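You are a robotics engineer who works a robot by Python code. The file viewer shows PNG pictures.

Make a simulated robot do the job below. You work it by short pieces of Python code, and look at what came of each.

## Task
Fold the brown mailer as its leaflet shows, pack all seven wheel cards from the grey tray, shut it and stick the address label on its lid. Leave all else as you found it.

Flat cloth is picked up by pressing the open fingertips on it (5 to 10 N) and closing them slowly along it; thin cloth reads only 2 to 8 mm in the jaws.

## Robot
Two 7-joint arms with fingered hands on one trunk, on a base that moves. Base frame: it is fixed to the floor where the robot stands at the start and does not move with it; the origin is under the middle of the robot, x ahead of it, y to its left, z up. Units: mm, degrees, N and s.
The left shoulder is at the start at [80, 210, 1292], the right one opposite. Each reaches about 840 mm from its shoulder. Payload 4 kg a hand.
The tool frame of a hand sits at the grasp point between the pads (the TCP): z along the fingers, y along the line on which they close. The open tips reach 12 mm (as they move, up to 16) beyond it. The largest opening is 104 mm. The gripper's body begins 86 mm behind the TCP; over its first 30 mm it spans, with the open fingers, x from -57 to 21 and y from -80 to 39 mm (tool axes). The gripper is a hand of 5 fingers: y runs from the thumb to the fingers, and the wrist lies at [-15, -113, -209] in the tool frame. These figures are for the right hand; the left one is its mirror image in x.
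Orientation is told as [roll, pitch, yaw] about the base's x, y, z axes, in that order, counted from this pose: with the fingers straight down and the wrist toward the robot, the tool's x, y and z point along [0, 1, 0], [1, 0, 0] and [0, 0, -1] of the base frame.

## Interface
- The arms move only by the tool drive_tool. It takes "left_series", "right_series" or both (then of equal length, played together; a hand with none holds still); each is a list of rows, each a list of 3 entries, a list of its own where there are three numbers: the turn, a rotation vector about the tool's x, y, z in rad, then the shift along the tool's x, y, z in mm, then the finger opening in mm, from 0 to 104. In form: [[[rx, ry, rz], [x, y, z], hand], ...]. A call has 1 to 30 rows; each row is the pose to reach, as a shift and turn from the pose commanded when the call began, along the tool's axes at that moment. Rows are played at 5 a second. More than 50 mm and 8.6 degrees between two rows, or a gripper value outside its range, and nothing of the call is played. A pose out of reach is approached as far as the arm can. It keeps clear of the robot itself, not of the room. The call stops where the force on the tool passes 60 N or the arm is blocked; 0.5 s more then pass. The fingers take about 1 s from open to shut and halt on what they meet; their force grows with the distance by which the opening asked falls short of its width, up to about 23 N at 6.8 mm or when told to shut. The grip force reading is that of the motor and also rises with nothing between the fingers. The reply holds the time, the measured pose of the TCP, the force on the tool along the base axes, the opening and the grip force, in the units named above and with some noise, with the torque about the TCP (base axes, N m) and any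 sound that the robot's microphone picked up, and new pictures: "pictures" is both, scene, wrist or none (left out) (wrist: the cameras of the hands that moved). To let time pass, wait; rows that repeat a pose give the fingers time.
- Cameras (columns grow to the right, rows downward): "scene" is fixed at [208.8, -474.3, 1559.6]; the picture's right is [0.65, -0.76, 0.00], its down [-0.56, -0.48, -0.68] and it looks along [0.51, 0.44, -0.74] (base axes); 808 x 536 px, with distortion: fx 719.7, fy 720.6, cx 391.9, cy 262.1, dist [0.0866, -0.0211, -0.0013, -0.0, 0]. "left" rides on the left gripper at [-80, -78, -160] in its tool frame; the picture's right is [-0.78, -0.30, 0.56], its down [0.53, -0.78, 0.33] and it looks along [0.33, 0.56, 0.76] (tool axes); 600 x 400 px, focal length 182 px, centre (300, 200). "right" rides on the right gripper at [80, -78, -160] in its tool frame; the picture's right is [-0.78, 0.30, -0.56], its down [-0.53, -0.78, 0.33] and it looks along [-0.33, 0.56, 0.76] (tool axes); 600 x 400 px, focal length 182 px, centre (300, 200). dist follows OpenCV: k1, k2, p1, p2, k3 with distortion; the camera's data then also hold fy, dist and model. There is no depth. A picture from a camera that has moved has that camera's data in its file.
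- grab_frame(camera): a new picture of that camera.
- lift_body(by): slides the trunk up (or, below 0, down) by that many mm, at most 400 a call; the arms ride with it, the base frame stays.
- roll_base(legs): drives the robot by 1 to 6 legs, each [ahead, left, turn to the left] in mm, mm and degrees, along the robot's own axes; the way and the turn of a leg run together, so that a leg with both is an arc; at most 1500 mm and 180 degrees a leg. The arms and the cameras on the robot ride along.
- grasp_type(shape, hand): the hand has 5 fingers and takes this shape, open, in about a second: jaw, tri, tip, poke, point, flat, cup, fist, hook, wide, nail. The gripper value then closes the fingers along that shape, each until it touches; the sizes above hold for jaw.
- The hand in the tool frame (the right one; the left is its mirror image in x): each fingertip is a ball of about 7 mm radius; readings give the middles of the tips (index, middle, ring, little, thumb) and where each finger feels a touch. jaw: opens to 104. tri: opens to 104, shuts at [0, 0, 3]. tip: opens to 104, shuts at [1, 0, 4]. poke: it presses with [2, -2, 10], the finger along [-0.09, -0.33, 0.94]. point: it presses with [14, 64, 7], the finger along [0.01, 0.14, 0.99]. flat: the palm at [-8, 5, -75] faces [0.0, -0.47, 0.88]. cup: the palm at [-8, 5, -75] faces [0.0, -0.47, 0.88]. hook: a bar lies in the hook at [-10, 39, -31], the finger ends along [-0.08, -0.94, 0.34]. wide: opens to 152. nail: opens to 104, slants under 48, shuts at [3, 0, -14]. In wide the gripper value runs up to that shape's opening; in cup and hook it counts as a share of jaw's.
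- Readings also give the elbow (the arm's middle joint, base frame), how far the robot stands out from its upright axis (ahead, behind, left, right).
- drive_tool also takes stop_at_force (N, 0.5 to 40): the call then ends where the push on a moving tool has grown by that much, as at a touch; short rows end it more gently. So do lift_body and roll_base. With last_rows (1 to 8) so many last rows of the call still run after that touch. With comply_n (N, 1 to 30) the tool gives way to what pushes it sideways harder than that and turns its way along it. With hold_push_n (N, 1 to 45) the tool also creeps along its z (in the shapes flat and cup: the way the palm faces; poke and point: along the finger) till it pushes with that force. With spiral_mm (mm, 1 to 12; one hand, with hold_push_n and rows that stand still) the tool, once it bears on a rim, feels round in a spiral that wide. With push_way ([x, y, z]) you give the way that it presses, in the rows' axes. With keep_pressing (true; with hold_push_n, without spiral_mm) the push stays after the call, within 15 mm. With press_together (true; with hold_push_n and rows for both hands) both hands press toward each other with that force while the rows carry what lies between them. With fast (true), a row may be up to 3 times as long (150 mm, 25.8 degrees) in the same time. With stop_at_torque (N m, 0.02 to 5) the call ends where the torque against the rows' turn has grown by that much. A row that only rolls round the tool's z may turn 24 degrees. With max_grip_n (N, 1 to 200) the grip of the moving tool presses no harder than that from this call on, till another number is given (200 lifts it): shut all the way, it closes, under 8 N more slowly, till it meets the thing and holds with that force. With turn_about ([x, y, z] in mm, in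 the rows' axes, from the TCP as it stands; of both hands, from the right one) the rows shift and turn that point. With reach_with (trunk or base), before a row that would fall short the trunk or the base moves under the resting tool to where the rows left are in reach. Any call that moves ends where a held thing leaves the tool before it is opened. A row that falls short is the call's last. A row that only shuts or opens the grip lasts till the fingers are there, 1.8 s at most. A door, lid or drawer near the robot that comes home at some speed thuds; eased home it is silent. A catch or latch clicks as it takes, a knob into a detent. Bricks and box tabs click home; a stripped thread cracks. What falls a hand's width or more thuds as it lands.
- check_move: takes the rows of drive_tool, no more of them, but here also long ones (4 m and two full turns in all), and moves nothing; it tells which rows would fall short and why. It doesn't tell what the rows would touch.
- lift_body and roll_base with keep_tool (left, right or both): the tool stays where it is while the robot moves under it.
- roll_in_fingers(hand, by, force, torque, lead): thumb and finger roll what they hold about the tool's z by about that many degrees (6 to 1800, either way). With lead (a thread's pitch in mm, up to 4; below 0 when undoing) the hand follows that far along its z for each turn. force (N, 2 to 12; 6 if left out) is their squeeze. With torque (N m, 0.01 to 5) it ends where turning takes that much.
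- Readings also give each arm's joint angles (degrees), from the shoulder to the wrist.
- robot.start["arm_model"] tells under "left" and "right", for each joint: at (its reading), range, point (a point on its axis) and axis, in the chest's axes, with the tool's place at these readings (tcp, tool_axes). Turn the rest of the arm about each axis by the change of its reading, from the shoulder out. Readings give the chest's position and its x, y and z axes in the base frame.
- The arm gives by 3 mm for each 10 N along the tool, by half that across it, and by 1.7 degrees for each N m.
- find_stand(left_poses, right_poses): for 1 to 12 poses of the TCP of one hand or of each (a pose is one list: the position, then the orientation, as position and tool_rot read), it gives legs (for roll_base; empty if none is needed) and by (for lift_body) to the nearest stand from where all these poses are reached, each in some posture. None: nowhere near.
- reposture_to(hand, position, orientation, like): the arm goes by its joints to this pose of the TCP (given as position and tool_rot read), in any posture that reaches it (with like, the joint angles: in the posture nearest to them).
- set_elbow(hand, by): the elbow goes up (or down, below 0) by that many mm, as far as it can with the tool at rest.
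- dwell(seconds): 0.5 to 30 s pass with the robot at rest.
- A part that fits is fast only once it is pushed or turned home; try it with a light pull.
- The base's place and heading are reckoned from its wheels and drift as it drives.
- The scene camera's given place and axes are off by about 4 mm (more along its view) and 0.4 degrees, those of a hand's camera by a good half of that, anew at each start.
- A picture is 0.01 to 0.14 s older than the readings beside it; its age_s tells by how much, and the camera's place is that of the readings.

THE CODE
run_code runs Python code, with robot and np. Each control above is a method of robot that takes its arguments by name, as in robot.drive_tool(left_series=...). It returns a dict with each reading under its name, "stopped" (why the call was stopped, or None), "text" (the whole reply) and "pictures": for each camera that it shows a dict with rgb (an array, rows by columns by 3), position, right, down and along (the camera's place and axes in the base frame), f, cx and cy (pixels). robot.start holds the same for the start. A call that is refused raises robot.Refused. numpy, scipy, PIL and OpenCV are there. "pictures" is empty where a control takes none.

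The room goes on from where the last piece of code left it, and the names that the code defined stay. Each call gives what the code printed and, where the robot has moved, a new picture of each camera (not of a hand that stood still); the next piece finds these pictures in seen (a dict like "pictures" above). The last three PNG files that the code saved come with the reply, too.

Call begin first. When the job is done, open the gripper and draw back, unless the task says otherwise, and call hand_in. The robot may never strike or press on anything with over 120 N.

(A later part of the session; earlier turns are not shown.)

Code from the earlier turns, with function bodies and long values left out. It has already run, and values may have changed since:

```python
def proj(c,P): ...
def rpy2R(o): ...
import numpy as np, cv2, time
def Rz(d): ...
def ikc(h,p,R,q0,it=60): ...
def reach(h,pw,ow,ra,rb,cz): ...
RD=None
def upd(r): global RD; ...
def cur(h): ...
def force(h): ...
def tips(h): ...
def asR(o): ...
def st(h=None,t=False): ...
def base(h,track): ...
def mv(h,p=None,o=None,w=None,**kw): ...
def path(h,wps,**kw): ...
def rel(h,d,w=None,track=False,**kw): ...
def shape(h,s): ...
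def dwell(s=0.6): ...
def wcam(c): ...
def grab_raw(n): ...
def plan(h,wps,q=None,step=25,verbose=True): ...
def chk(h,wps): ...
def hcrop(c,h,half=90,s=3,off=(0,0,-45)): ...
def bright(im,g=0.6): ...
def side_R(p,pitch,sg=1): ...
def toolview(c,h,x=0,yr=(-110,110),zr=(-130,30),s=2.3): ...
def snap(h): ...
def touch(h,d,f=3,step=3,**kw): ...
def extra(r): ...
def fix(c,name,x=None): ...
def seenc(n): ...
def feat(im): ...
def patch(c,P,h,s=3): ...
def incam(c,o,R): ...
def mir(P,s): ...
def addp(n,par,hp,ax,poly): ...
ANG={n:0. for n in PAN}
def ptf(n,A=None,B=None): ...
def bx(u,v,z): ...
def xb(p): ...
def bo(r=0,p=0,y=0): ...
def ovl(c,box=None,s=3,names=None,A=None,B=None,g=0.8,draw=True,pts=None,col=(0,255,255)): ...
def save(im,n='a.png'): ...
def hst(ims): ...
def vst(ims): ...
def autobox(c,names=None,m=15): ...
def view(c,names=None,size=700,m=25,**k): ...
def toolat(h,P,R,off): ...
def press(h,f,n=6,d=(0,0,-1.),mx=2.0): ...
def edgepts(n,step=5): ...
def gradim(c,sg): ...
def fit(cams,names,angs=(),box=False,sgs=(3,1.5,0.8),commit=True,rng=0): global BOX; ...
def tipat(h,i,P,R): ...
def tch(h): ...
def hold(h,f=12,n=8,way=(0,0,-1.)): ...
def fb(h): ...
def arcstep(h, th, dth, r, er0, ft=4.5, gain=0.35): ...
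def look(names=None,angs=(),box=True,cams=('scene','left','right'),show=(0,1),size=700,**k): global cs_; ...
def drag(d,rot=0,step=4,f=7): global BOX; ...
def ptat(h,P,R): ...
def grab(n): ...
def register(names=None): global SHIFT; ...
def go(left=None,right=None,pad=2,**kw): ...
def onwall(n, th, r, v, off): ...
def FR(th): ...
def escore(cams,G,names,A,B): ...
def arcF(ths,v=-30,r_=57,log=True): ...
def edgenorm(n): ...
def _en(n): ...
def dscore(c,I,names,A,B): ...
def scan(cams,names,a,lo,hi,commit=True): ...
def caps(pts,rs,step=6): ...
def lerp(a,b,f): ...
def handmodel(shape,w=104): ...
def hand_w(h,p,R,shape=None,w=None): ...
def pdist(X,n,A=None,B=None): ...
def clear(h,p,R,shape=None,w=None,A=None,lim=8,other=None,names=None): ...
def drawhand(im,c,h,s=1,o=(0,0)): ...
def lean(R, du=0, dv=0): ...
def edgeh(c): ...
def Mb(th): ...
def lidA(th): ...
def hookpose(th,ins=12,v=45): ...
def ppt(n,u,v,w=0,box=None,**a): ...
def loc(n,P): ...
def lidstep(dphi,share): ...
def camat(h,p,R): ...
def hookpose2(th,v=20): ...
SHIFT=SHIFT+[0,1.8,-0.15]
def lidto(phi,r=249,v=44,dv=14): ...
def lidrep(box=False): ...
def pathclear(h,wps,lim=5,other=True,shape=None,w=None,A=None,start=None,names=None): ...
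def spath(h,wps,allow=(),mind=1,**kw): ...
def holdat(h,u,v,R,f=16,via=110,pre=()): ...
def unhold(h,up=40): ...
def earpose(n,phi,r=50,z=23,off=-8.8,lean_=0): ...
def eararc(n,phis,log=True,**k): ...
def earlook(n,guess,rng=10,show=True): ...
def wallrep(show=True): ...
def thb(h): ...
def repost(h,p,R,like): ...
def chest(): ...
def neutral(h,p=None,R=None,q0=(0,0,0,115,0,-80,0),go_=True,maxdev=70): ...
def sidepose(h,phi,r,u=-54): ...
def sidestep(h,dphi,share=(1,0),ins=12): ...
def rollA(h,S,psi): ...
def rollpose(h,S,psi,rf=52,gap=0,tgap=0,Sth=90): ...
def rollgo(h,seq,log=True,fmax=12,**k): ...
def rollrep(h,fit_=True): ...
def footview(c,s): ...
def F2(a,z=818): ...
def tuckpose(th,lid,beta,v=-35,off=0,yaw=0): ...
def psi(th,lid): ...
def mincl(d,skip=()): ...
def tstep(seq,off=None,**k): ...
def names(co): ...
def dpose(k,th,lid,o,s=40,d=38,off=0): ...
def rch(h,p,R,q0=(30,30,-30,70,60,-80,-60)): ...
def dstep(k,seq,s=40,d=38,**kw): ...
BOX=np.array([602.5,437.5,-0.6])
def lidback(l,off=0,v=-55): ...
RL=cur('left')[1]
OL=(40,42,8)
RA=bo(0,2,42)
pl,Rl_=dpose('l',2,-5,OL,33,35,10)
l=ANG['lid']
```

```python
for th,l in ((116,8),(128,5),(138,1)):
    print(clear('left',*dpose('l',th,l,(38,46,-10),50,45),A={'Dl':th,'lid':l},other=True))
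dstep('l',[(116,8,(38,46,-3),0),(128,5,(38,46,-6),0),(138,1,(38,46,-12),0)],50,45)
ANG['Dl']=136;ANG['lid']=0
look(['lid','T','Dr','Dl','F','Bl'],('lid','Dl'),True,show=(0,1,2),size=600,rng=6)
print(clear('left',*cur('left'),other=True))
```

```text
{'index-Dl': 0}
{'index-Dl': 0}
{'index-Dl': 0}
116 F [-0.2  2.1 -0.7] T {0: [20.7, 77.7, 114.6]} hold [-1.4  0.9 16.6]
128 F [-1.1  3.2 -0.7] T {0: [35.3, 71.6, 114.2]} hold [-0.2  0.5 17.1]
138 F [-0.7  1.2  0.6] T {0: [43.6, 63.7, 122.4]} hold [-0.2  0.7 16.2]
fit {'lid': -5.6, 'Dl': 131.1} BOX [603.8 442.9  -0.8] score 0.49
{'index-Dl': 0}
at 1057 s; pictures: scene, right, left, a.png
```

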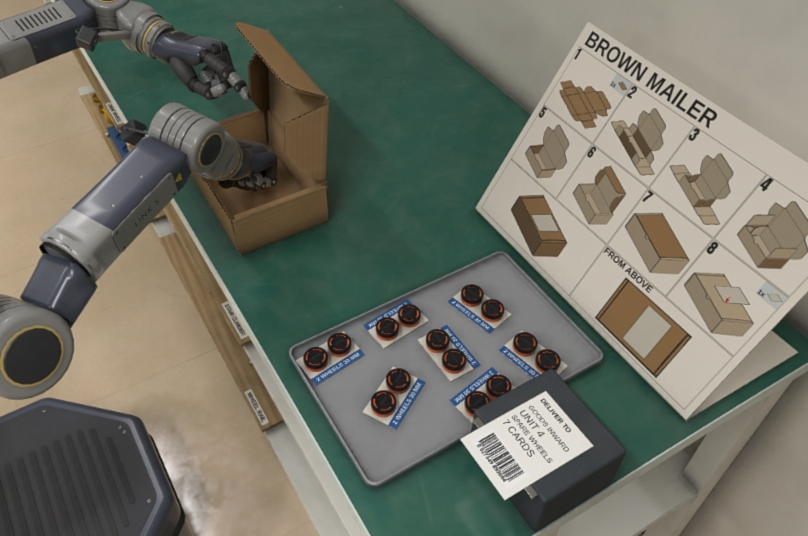

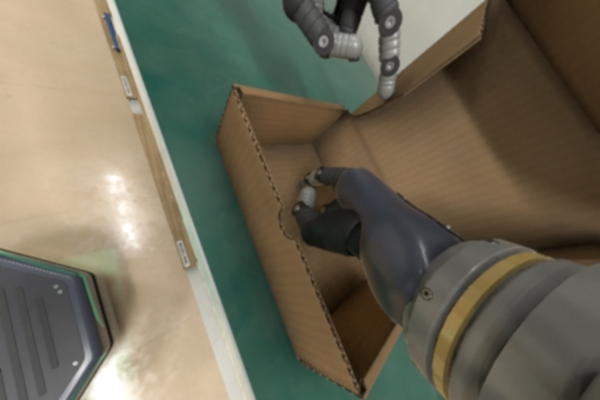

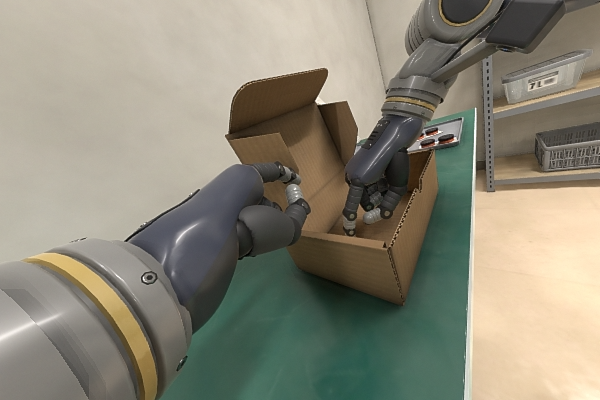

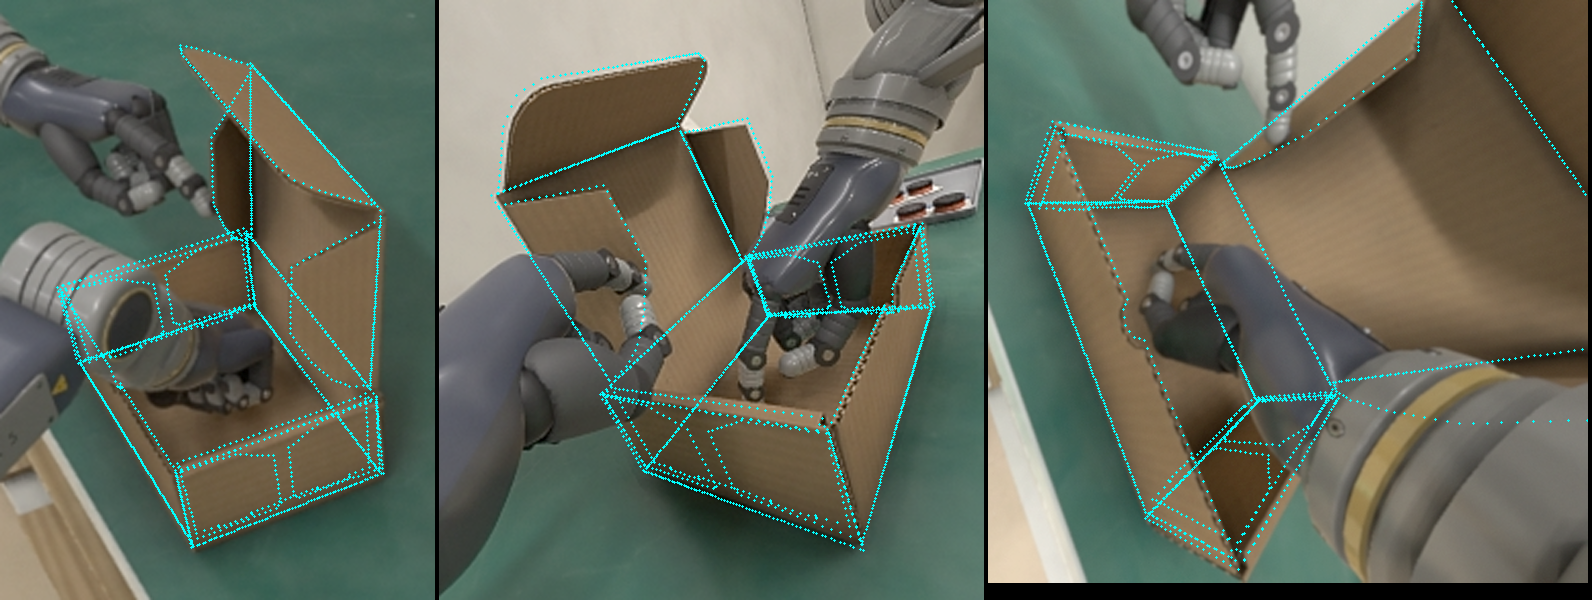

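```python
dstep('l',[(136,-8,(38,46,-12),0),(141,-11,(38,46,-14),0)],52,45)
ANG['Dl']=138;ANG['lid']=-12
look(['lid','T','Dr','Dl','F','Bl'],('lid','Dl'),True,show=(0,1,2),size=600,rng=4)
dstep('l',[(120,-10,(38,46,-8),0),(100,-8,(38,46,-3),0),(80,-8,(38,46,0),4)],52,45)
rel('left',[-10,30,10],quiet=True)
ANG['Dl']=96
look(['lid','T','Dr','Dl','F','Bl'],('lid','Dl','Dr','T'),True,show=(0,1,2),size=600,rng=4)
```

```text
136 F [-2.7  1.7  0.1] T {0: [48.0, 67.5, 123.3]} hold [-0.4 -0.5 17.8]
141 F [-1.3  1.8 -0.8] T {0: [57.9, 63.9, 128.8]} hold [-1.3 -0.6 17. ]
fit {'lid': -12.9, 'Dl': 139.5} BOX [604.  443.3  -0.8] score 0.53
120 F [0.6 0.6 0.6] T {0: [39.4, 73.4, 128.6]} hold [-1.  -0.2 16.9]
100 F [ 0.7 -0.5  0.7] T {} hold [-0.8  1.4 16.6]
80 F [-0.6  0.6  0.3] T {} hold [-1.4 -0.4 17.4]
fit {'lid': -7.5, 'Dl': 100.2, 'Dr': 103.1, 'T': 67.5} BOX [602.2 442.5  -1.6] score 0.56
at 1066 s; pictures: scene, right, left, a.png
```

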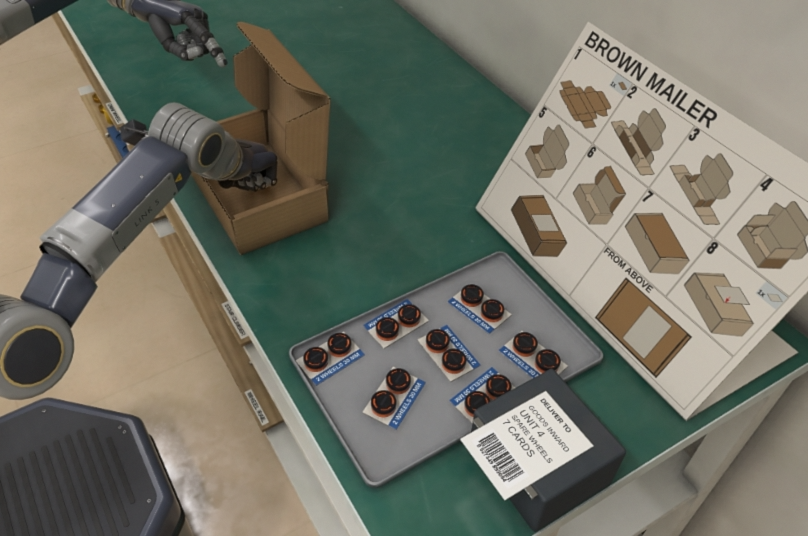

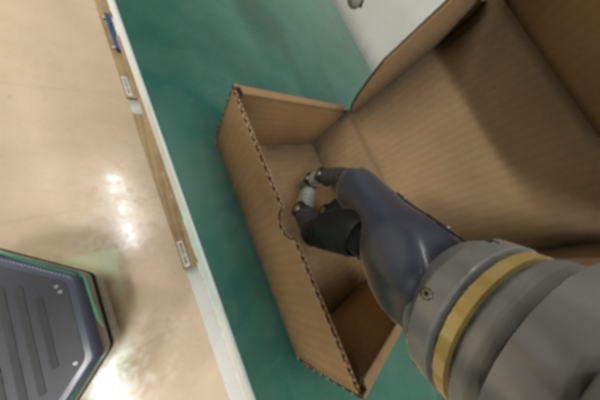

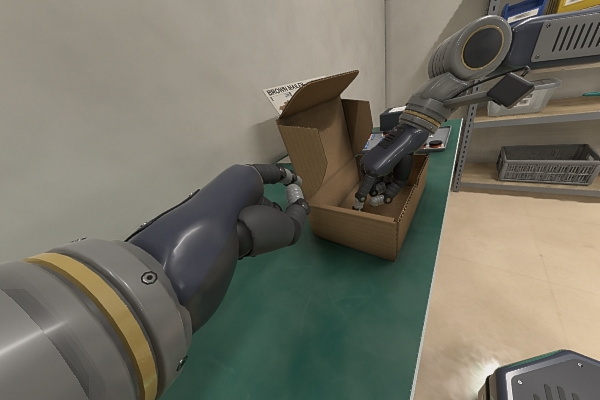

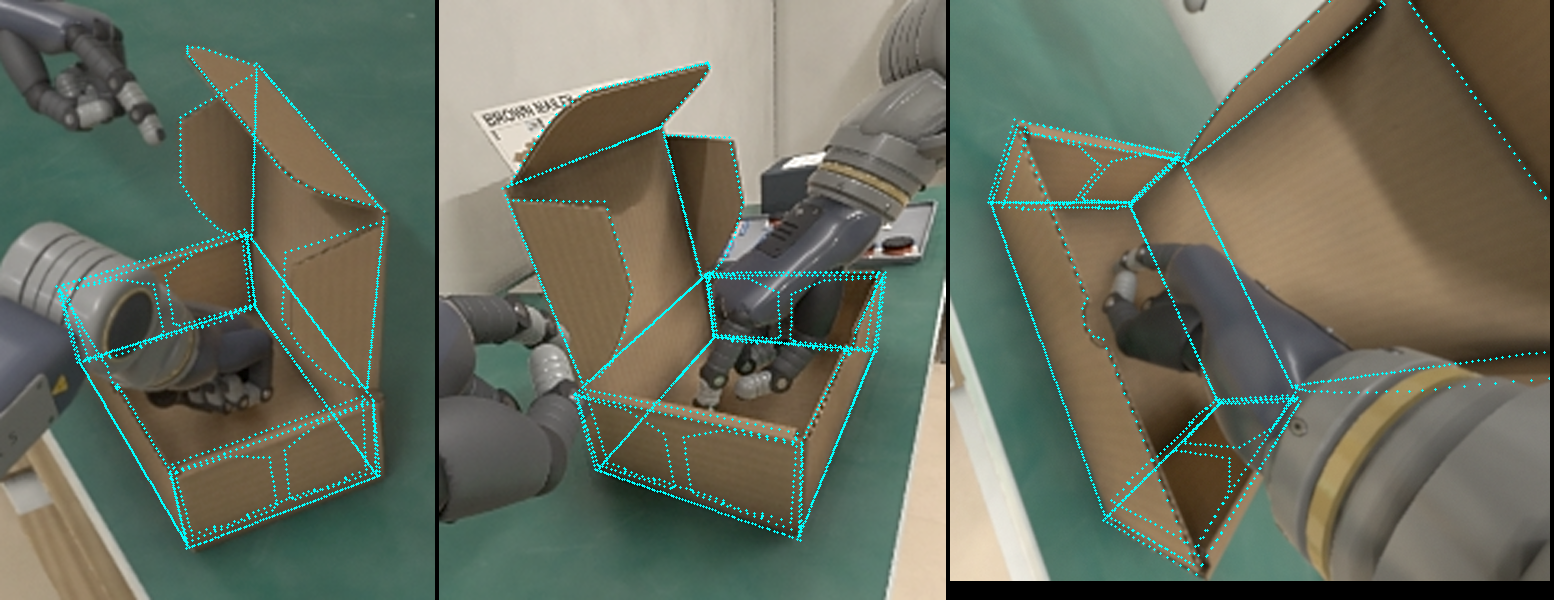

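```python
ANG['Dr']=96
for l in (-7,-20):
  print('lid',l)
  for (u,v) in [(-15,-35),(-15,45),(12,-35),(12,45),(0,0)]:
    for y in (0,):
        R=bo(0,0,y)
        print(u,v,y,[clear('right',bx(u,v,z),R,'tri',42,A={'lid':l},lim=7) for z in (12,45,100)])
  for (u,v) in [(0,-50),(0,0),(0,45),(-15,-50),(-15,45)]:
    R=bo(0,0,90)
    print(u,v,90,[clear('right',bx(u,v,z),R,'tri',42,A={'lid':l},lim=7) for z in (12,45,100)])
```

```text
lid -7
-15 -35 0 [{'index-base': -2, 'index-table': 1, 'middle-base': -2, 'middle-table': 1, 'thumb-base': -2, 'thumb-table': 1}, {}, {}]
-15 45 0 [{'index-base': -2, 'index-table': 1, 'middle-base': -2, 'middle-table': 1, 'thumb-base': -2, 'thumb-table': 1}, {}, {}]
12 -35 0 [{'index-base': -2, 'index-B': 4, 'index-table': 1, 'middle-base': -2, 'middle-B': 4, 'middle-table': 1, 'little-Dr': 3, 'thumb-base': -2, 'thumb-table': 1, 'palm-Dr': 2}, {'index-lid': 7, 'middle-lid': 7, 'little-Dr': -1, 'palm-Dr': -3}, {'little-Dr': -2, 'palm-Dr': -2}]
12 45 0 [{'index-base': -2, 'index-B': 4, 'index-table': 1, 'middle-base': -2, 'middle-B': 4, 'middle-table': 1, 'thumb-base': -2, 'thumb-table': 1}, {'index-lid': 7, 'middle-lid': 7}, {}]
0 0 0 [{'index-base': -2, 'index-table': 1, 'middle-base': -2, 'middle-table': 1, 'thumb-base': -2, 'thumb-table': 1}, {}, {}]
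0 -50 90 [{'index-base': -2, 'index-table': 1, 'middle-base': -2, 'middle-table': 1, 'thumb-base': -2, 'thumb-Rr': 5, 'thumb-Ir': 5, 'thumb-table': 1, 'palm-Dr': -14, 'wrist-Dr': -22}, {'palm-Dr': -15, 'wrist-Dr': -18}, {'palm-T': -3, 'wrist-T': -1}]
0 0 90 [{'index-base': -2, 'index-table': 1, 'middle-base': -2, 'middle-table': 1, 'thumb-base': -2, 'thumb-table': 1, 'wrist-T': -10, 'wrist-Dr': -29}, {'wrist-T': -17, 'wrist-Dr': -15}, {'palm-T': -3, 'wrist-T': -13}]
0 45 90 [{'index-base': -2, 'index-Fl': 4, 'index-Rl': 6, 'index-Il': 1, 'index-table': 1, 'middle-base': -2, 'middle-Bl': 7, 'middle-Rl': 6, 'middle-Il': 1, 'middle-table': 1, 'thumb-base': -2, 'thumb-table': 1, 'wrist-T': -23, 'wrist-Dr': -8}, {'index-Rl': 4, 'index-Il': 4, 'middle-Rl': 4, 'middle-Il': 4, 'ring-Dl': 2, 'palm-Dl': 3, 'wrist-T': -25}, {'middle-Dl': 6, 'ring-Dl': 1, 'palm-T': -3, 'palm-Dl': 3, 'wrist-T': -13}]
-15 -50 90 [{'index-base': -2, 'index-table': 1, 'middle-base': -2, 'middle-table': 1, 'thumb-base': -2, 'thumb-Rr': 5, 'thumb-Ir': 5, 'thumb-table': 1, 'palm-Dr': -11, 'wrist-Dr': -8}, {'palm-Dr': -9, 'wrist-Dr': -4}, {}]
-15 45 90 [{'index-base': -2, 'index-Fl': 4, 'index-Rl': 6, 'index-Il': 1, 'index-table': 1, 'middle-base': -2, 'middle-Fl': 4, 'middle-Rl': 6, 'middle-Il': 1, 'middle-table': 1, 'thumb-base': -2, 'thumb-table': 1, 'wrist-T': -10, 'wrist-Dr': 0}, {'index-Rl': 4, 'index-Il': 4, 'middle-Rl': 4, 'middle-Il': 4, 'palm-Dl': 7, 'wrist-T': -10}, {'palm-T': 7, 'wrist-T': 1}]
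lid -20
-15 -35 0 [{'index-base': -2, 'index-table': 1, 'middle-base': -2, 'middle-table': 1, 'thumb-base': -2, 'thumb-table': 1}, {}, {}]
-15 45 0 [{'index-base': -2, 'index-table': 1, 'middle-base': -2, 'middle-table': 1, 'thumb-base': -2, 'thumb-table': 1}, {}, {}]
12 -35 0 [{'index-base': -2, 'index-B': 4, 'index-table': 1, 'middle-base': -2, 'middle-B': 4, 'middle-table': 1, 'thumb-base': -2, 'thumb-table': 1}, {'little-Dr': 3, 'palm-Dr': 3}, {'little-Dr': 7}]
12 45 0 [{'index-base': -2, 'index-B': 4, 'index-table': 1, 'middle-base': -2, 'middle-B': 4, 'middle-table': 1, 'thumb-base': -2, 'thumb-table': 1}, {}, {}]
0 0 0 [{'index-base': -2, 'index-table': 1, 'middle-base': -2, 'middle-table': 1, 'thumb-base': -2, 'thumb-table': 1}, {}, {}]
0 -50 90 [{'index-base': -2, 'index-table': 1, 'middle-base': -2, 'middle-table': 1, 'thumb-base': -2, 'thumb-Rr': 5, 'thumb-Ir': 5, 'thumb-table': 1, 'palm-Dr': -9, 'wrist-Dr': -7}, {'palm-Dr': -6, 'wrist-Dr': 0}, {}]
0 0 90 [{'index-base': -2, 'index-table': 1, 'middle-base': -2, 'middle-table': 1, 'thumb-base': -2, 'thumb-table': 1, 'wrist-Dr': -8}, {'wrist-Dr': 3}, {}]
0 45 90 [{'index-base': -2, 'index-Fl': 4, 'index-Rl': 6, 'index-Il': 1, 'index-table': 1, 'middle-base': -2, 'middle-Bl': 7, 'middle-Rl': 6, 'middle-Il': 1, 'middle-table': 1, 'thumb-base': -2, 'thumb-table': 1, 'wrist-Dr': 4}, {'index-Rl': 4, 'index-Il': 4, 'middle-Rl': 4, 'middle-Il': 4}, {}]
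-15 -50 90 [{'index-base': -2, 'index-table': 1, 'middle-base': -2, 'middle-table': 1, 'thumb-base': -2, 'thumb-Rr': 5, 'thumb-Ir': 5, 'thumb-table': 1, 'palm-Dr': 5, 'wrist-Dr': 7}, {}, {}]
-15 45 90 [{'index-base': -2, 'index-Fl': 4, 'index-Rl': 6, 'index-Il': 1, 'index-table': 1, 'middle-base': -2, 'middle-Fl': 4, 'middle-Rl': 6, 'middle-Il': 1, 'middle-table': 1, 'thumb-base': -2, 'thumb-table': 1}, {'index-Rl': 4, 'index-Il': 4, 'middle-Rl': 4, 'middle-Il': 4}, {}]
at 1066 s; pictures: none, as the robot has not moved
```

```python
Rv=bo(0,-15,-40)
def lidback(l,off=0,v=60):
    E=ppt('T',336.5,v,0,lid=l)
    return ptat('left',E+Rz(BOX[2])@np.array([-7-off,0,-14.]),Rv),Rv
for l in (-7,-18,-28): print(l,xb(ppt('T',336.5,60,0,lid=l)),clear('left',*lidback(l),A={'lid':l},other=True),rch('left',*lidback(l),RD['left_joint angles']))
p,R=cur('left')
w0=[(p+[-30,20,80],R),lidback(-7,25)]
spath('left',w0,quiet=True)
for l in (-7,-14,-22,-30):
    mv('left',*lidback(l),step=5,track=True,quiet=True,pad=2,stop_at_force=8);print(l,fb('left'),tch('left'))
ANG['lid']=-27
look(['lid','T','Dl','Dr'],('lid','T'),False,show=(0,1),rng=6)
mv('left',*lidback(-7,25),step=8,quiet=True)
ANG['lid']=-20
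look(['lid','T','Dl','Dr'],('lid','T','Dl','Dr'),False,show=(0,1),rng=6)
```

```text
-7 [ 38.9  60.  236.6] {'index-T': 2} (array([ 23,  32, -26, 102,  42, -83, -23]), 0.0)
-18 [ 71.3  60.  239.9] {'index-T': 2} (array([ 21,  38, -26,  94,  43, -80, -24]), 0.2)
-28 [100.8  60.  237.4] {'index-T': 2} (array([ 20,  42, -26,  87,  44, -77, -25]), 0.1)
-7 [-0.1 -0.5  0.2] {}
-14 [-0.6 -0.2  0. ] {0: [55.5, 63.2, 238.6]}
-22 [-0.7  0.4  0.3] {0: [79.1, 61.3, 242.9]}
-30 [-0.2 -0.2 -0.9] {0: [98.6, 67.1, 244.6]}
fit {'lid': -25.2, 'T': 53.5} BOX [602.2 442.5  -1.6] score 0.55
fit {'lid': -10.9, 'T': 44.8, 'Dl': 99.6, 'Dr': 94.0} BOX [602.2 442.5  -1.6] score 0.4
at 1078 s; pictures: scene, left, a.png
```

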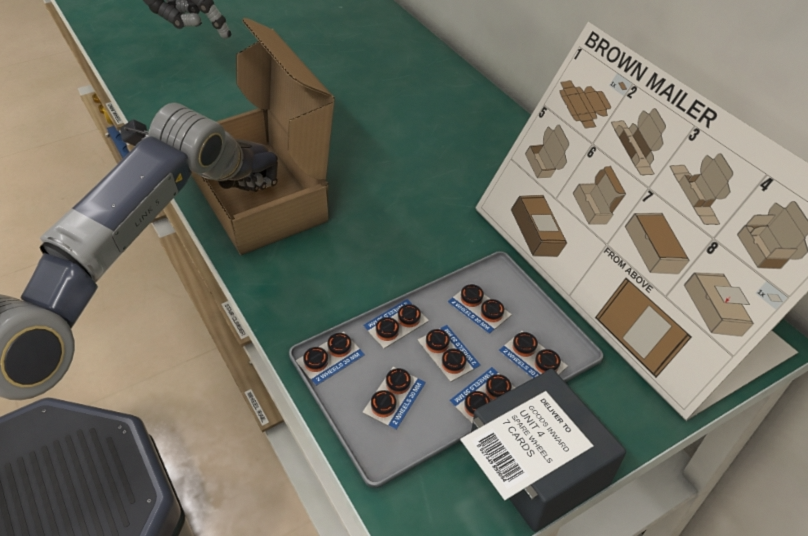

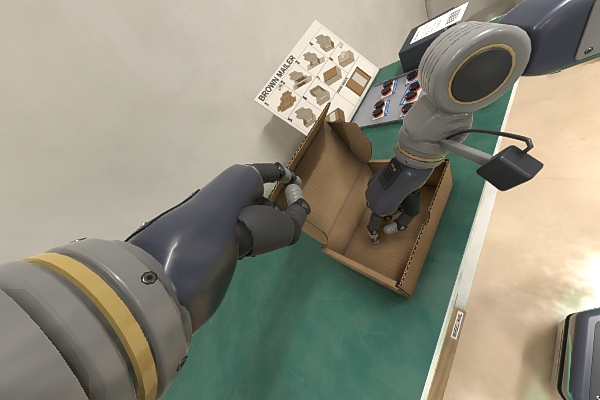

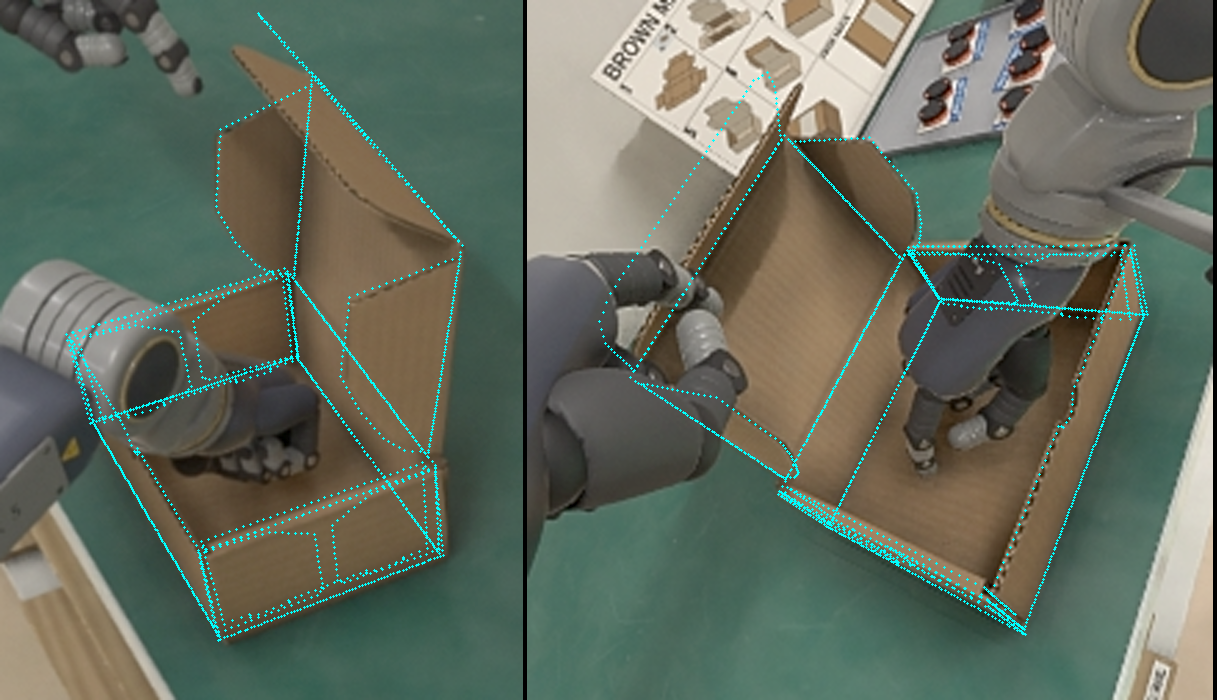

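```python
ANG.update(T=67,lid=-11,Dl=99,Dr=95)
unhold('right',20)
RR=cur('right')[1]
spath('right',[(ptat('right',bx(-5,30,105),RR),RR),(ptat('right',bx(-90,-60,150),RR),RR)],quiet=True)
p,R=cur('left')
spath('left',[(p+[-70,80,0],R)],quiet=True)
look(['lid','T','Dr','Dl','F','Bl'],('lid','Dl','Dr','T'),True,show=(0,1,2),size=600,sgs=(1.5,.8))
P=[((555,108),95),((592,17),120),((657,103),97),((684,34),0),((692,-46),100),((770,74),13),((781,-27),12)]
T_=[(np.array([a,b,812.]),rpy2R((0,0,y))) for (a,b),y in P]+[(bx(32,-37,20),bo(0,-22,0)),(bx(32,45,20),bo(0,-22,0)),(bx(-18,45,12),bo()),(bx(-18,45,110),bo())]
for ch in [(170,340,1231),(170,260,1231),(170,200,1231),(190,260,1200)]:
    print(ch)
    for p,R in T_:
        q,e=ikc('right',p-ch,R,(30,30,-30,70,40,-80,-40),200);print('   ',q.round().astype(int),round(e,1))
```

```text
fit {'lid': -9.5, 'Dl': 99.4, 'Dr': 95.4, 'T': 64.7} BOX [598.8 435.9  -0.7] score 0.65
(170, 340, 1231)
    [  49   20  -36   85   49 -110  -97] 0.1
    [  48   43  -45   57   58 -114 -125] 0.0
    [  35   40  -35   58   58 -100  -99] 0.0
    [ 40  15 -26  89  16 -66 -15] 0.3
    [  33   66  -33    9   59  -97 -131] 0.3
    [ 29  32 -27  68  26 -62 -20] 0.0
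    [ 36  39 -22  55  34 -61 -34] 0.1
    [ -6  14 -56  85 -43 -68  73] 0.0
    [-28  28 -49  69 -37 -76  83] 0.1
    [-27  32 -47  74 -12 -85  72] 0.1
    [ -28   39  -44   84   -8 -100   67] 0.0
(170, 260, 1231)
    [  40   16  -38   90   48 -103  -87] 0.0
    [  40   36  -41   66   56 -113 -115] 0.1
    [ 28  37 -37  63  58 -95 -90] 0.0
    [ 31  12 -30  92   6 -66   0] 0.1
    [  33   53  -34   34   60  -99 -114] 0.2
    [ 21  30 -30  71  19 -61  -7] 0.0
    [ 30  34 -25  64  27 -61 -22] 0.0
    [-28  28 -50  70 -38 -76  83] 0.1
    [-45  41 -44  49 -32 -75  91] 0.1
    [-42  44 -43  54  -8 -82  80] 0.1
    [-41  50 -42  65  -5 -96  73] 0.0
(170, 200, 1231)
    [ 32  15 -41  91  47 -97 -79] 0.0
    [  34   33  -42   70   57 -109 -107] 0.0
    [ 21  36 -38  65  58 -90 -83] 0.1
    [ 23  12 -33  92   0 -67  12] 0.0
    [  30   48  -35   43   61  -98 -106] 0.0
    [ 14  31 -32  70  14 -60   3] 0.1
    [ 24  32 -28  67  22 -60 -12] 0.2
    [-41  37 -46  55 -33 -76  89] 0.0
    [-59  54 -41  24 -29 -69  98] 0.1
    [-54  55 -41  32  -4 -74  83] 0.3
    [-51  60 -40  46  -2 -89  77] 0.0
(190, 260, 1200)
    [  42   14  -38   98   48 -109  -84] 0.1
    [  50   38  -53   75   66 -114 -107] 0.1
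    [  31   35  -37   73   58 -100  -85] 0.0
    [ 32  10 -30 100   6 -73  -1] 0.1
    [  38   50  -34   47   60 -105 -108] 0.0
    [ 23  28 -30  80  18 -68  -6] 0.0
    [ 32  32 -26  73  26 -68 -20] 0.0
    [-27  28 -52  77 -36 -82  80] 0.1
    [-44  41 -46  57 -31 -82  88] 0.0
    [-42  44 -44  61  -7 -89  79] 0.1
    [ -42   52  -42   70   -4 -102   73] 0.0
at 1085 s; pictures: scene, right, left, a.png
```

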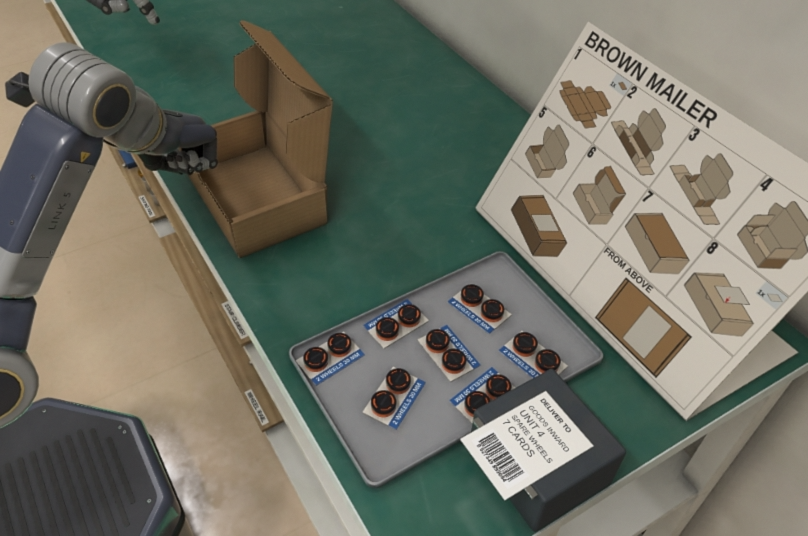

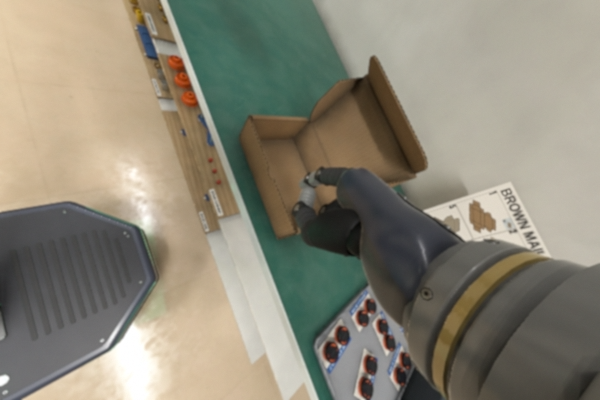

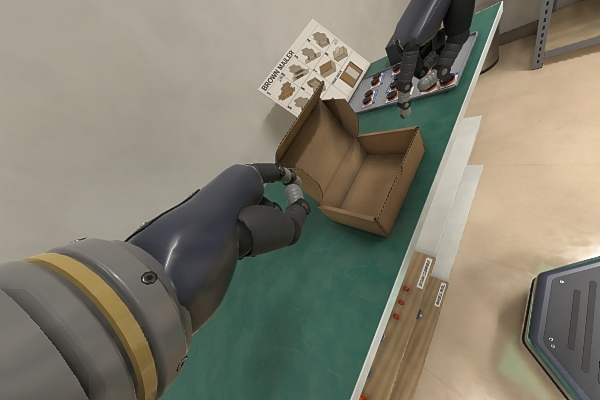

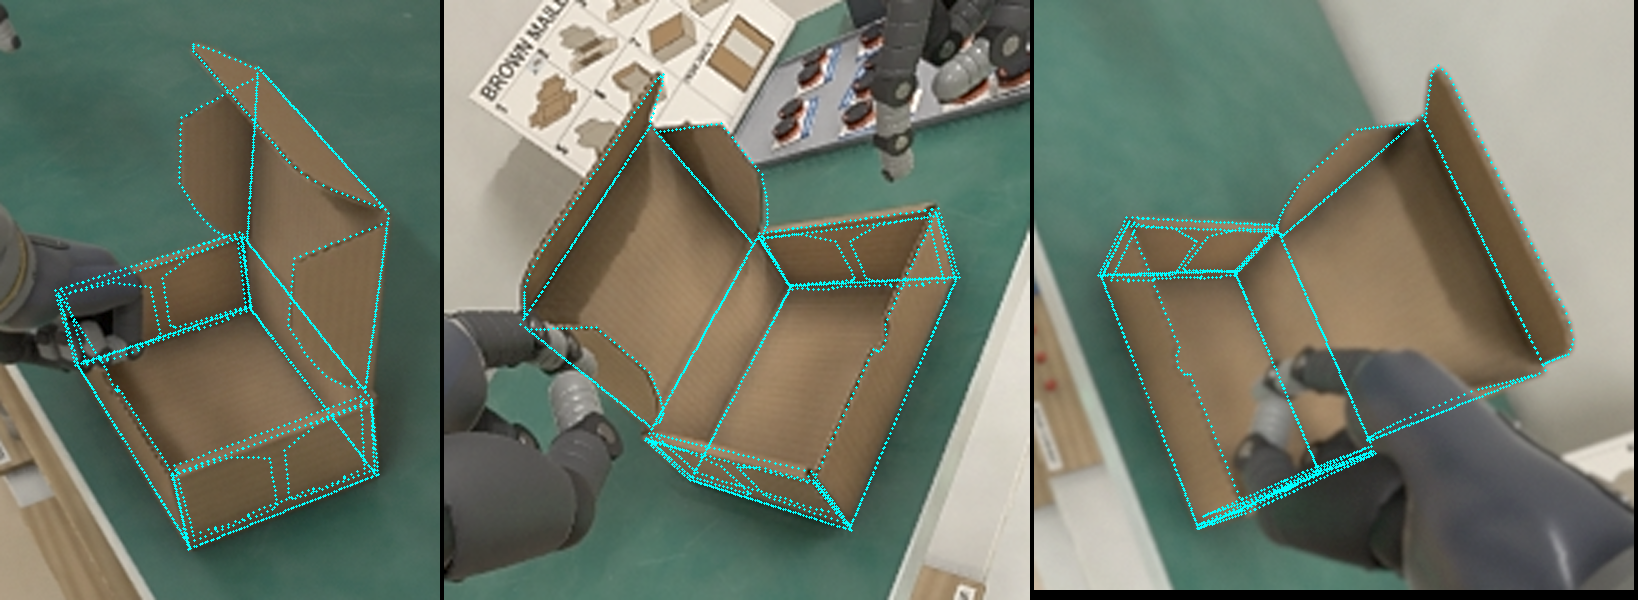

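```python
RLp=rpy2R((0,-10,-35));RRp=rpy2R((0,-10,25))
go(left=[(np.array([400,750,990.]),RLp)],right=[(np.array([400,280,980.]),RRp)],quiet=False)
print({k:v for k,v in RD.items() if 'stands' in k})
r=upd(robot.roll_base(legs=[[92,-140,0]]));extra(r);CMD={}
print(chest());st()
d=register(['lid','T','Dr','Dl','F','Bl','Br'])
```

```text
>> right hand out of reach, approached as far as the arm can: row 7 (row 7: the arm would meet the robot's body; 
L p [399.2 752.2 989. ] o [  0.2 -10.3 -35. ] F [-0.3 -0.3 -0.2] w 95.9 g 0.0 point q [  74   16  -23  124   62 -115  -47] {}
R p [400.8 283.5 976.8] o [-0.1 -9.3 25.5] F [0.9 0.8 0.6] w 0.0 g 0.1 point q [ 45 -10 -30 144  24 -98 -31] {}
{'stands out': [394.0, 270.0, 460.0, 300.0]}
(array([ 161. ,  302.2, 1231.1]), array([[ 1., -0.,  0.],
       [ 0.,  1.,  0.],
       [-0., -0.,  1.]]))
L p [492.2 609.9 988. ] o [  0.2 -10.2 -35. ] F [-0.1  0.5  1. ] w 95.9 g 0.0 point q [  74   16  -23  124   62 -116  -47] {}
R p [493.  140.3 977. ] o [-0.1 -9.5 25.7] F [ 0.  -0.1 -0.6] w 0.0 g 0.0 point q [ 45 -11 -30 144  24 -97 -31] {}
fit {} BOX [598.4 435.1  -0.3] score 0.6
fit {} BOX [599.8 436.3  -1. ] score 0.77
fit {} BOX [599.6 434.2   0.2] score 0.51
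fit {} BOX [599.8 436.3  -0.6] score 0.63
wrist - scene [ 1.4  1.2 -0.3]
at 1089 s; pictures: scene, right, left
```

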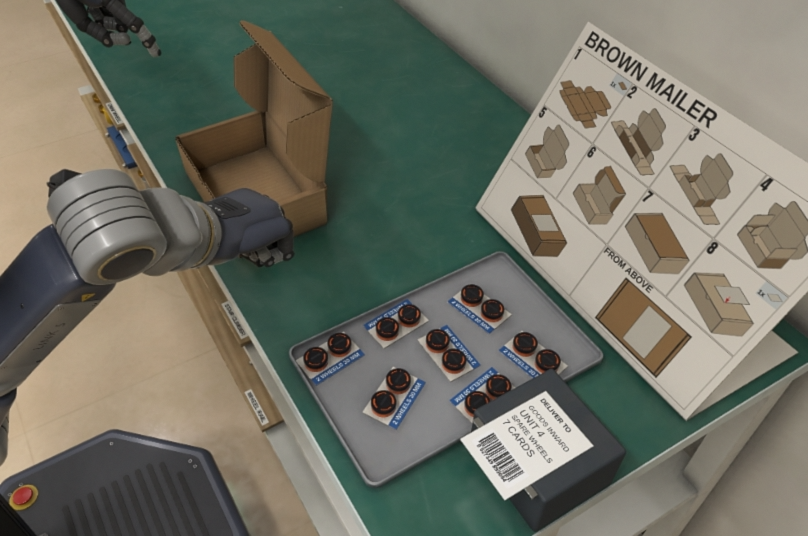

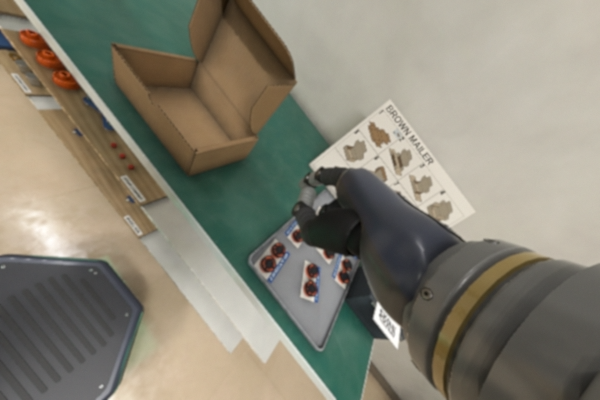

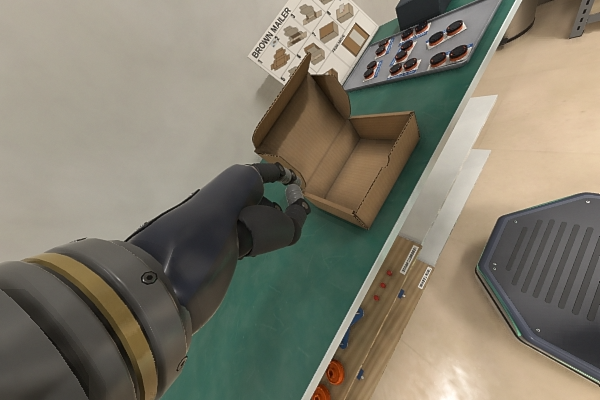

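```python
SHIFT+=[1.2,1.0,0]
shape('right','tri')
Rh=rpy2R((0,-10,10))
print(plan('right',[(np.array([600,60,985.]),Rh),(np.array([720,10,950.]),Rh)]))
path('right',[(np.array([600,60,985.]),Rh,50),(np.array([720,10,950.]),Rh,50)])
cR1=grab('right');
print(cR1['position'],np.array(RD['right_fingertips']))
path('right',[(np.array([600,130,940.]),rpy2R((0,-10,40)),50)])
cR2=grab('right');cS=grab('scene')
save(hst([ovl(cR1,(200,100,600,400),2.4,draw=False),ovl(cR2,(200,100,600,400),2.4,draw=False)]),'a.png')
```

```text
plan [600.  60. 985.] q [ 46.  14. -29. 126.  24. -92. -13.] err 0.0 0.0 elbow [272.  47. 936.] wrist [ 457.   19. 1171.]
  plan [720.  10. 950.] q [ 42.  30. -28.  96.  29. -77. -16.] err 0.0 0.0 elbow [334.  -1. 962.] wrist [ 577.  -31. 1136.]
True
R p [718.6  10.3 952.4] o [ -0.1 -10.1  10.1] F [ 0.3  0.6 -0.8] w 49.4 g 0.1 tri q [ 41  29 -27  97  29 -78 -16] {}
[ 601.1   76.6 1098.4] [[  8.2  31.6   3.8]
 [ -8.7  32.    4.6]
 [-24.9  -7.3 -55.4]
 [-35.9  -7.7 -61.8]
 [ -0.2 -33.1   2.8]]
R p [602.5 128.4 937.9] o [-0.  -9.8 40.1] F [-0.9  0.  -0.3] w 49.4 g 0.1 tri q [ 44  12 -32 116  41 -90 -37] {}
at 1095 s; pictures: scene, right, a.png
```

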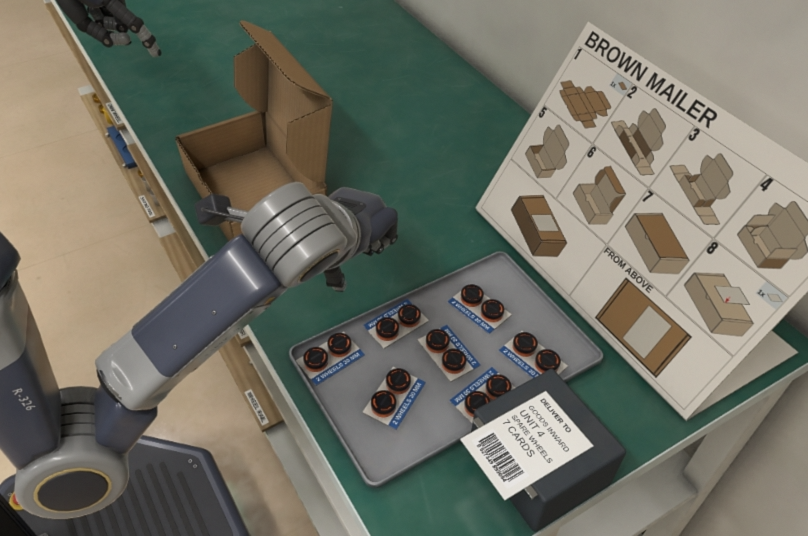

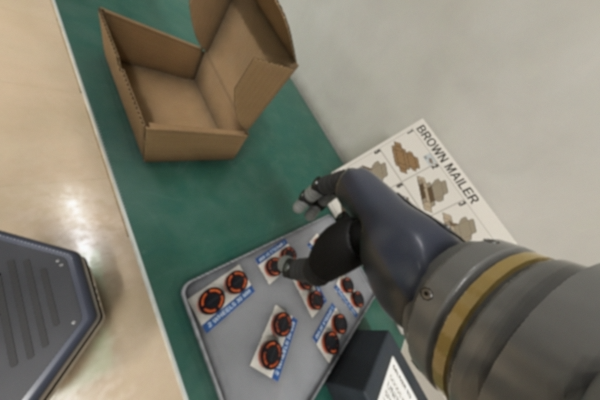

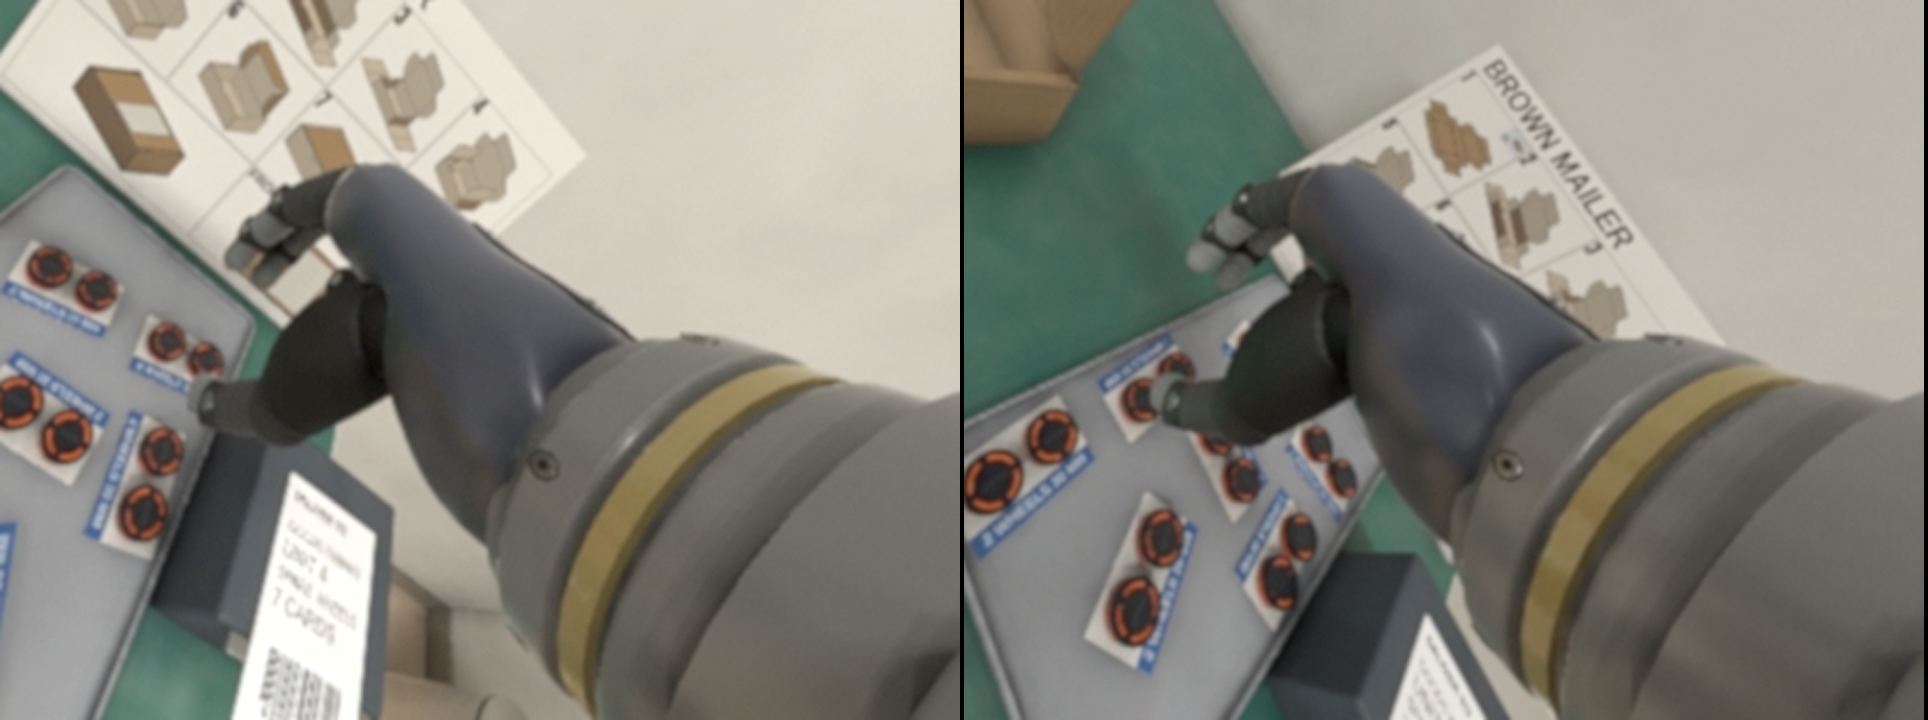

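```python
def rimg(c,z,ar,br,s=2):
    A=np.arange(ar[1],ar[0],-1/s);B=np.arange(br[1],br[0],-1/s)
    BB,AA=np.meshgrid(B,A);P=np.stack([AA,BB,np.full_like(AA,z)],-1).reshape(-1,3)
    uv=proj(c,P).reshape(len(A),len(B),2).astype(np.float32)
    return cv2.remap(c['rgb'],uv[...,0],uv[...,1],cv2.INTER_CUBIC)
def grid(im,ar,br,s,g=50):
    im=im.copy()
    for a in np.arange(np.ceil(ar[0]/g)*g,ar[1],g):
        y=int(round((ar[1]-a)*s));cv2.line(im,(0,y),(im.shape[1],y),(255,255,0),1);cv2.putText(im,str(int(a)),(2,y+12),0,.4,(255,255,255),1)
    for b in np.arange(np.ceil(br[0]/g)*g,br[1],g):
        x=int(round((br[1]-b)*s));cv2.line(im,(x,0),(x,im.shape[0]),(255,255,0),1);cv2.putText(im,str(int(b)),(x+2,12),0,.4,(255,255,255),1)
    return im
AR,BR=(500,860),(-100,150)
save(hst([grid(rimg(c_,815,AR,BR,2.5),AR,BR,2.5) for c_ in (cS,cR1,cR2)]),'a.png')
save(hst([grid(rimg(c_,803,AR,BR,2.5),AR,BR,2.5) for c_ in (cS,cR1,cR2)]),'b.png')
```

```text
at 1095 s; pictures: a.png, b.png
```

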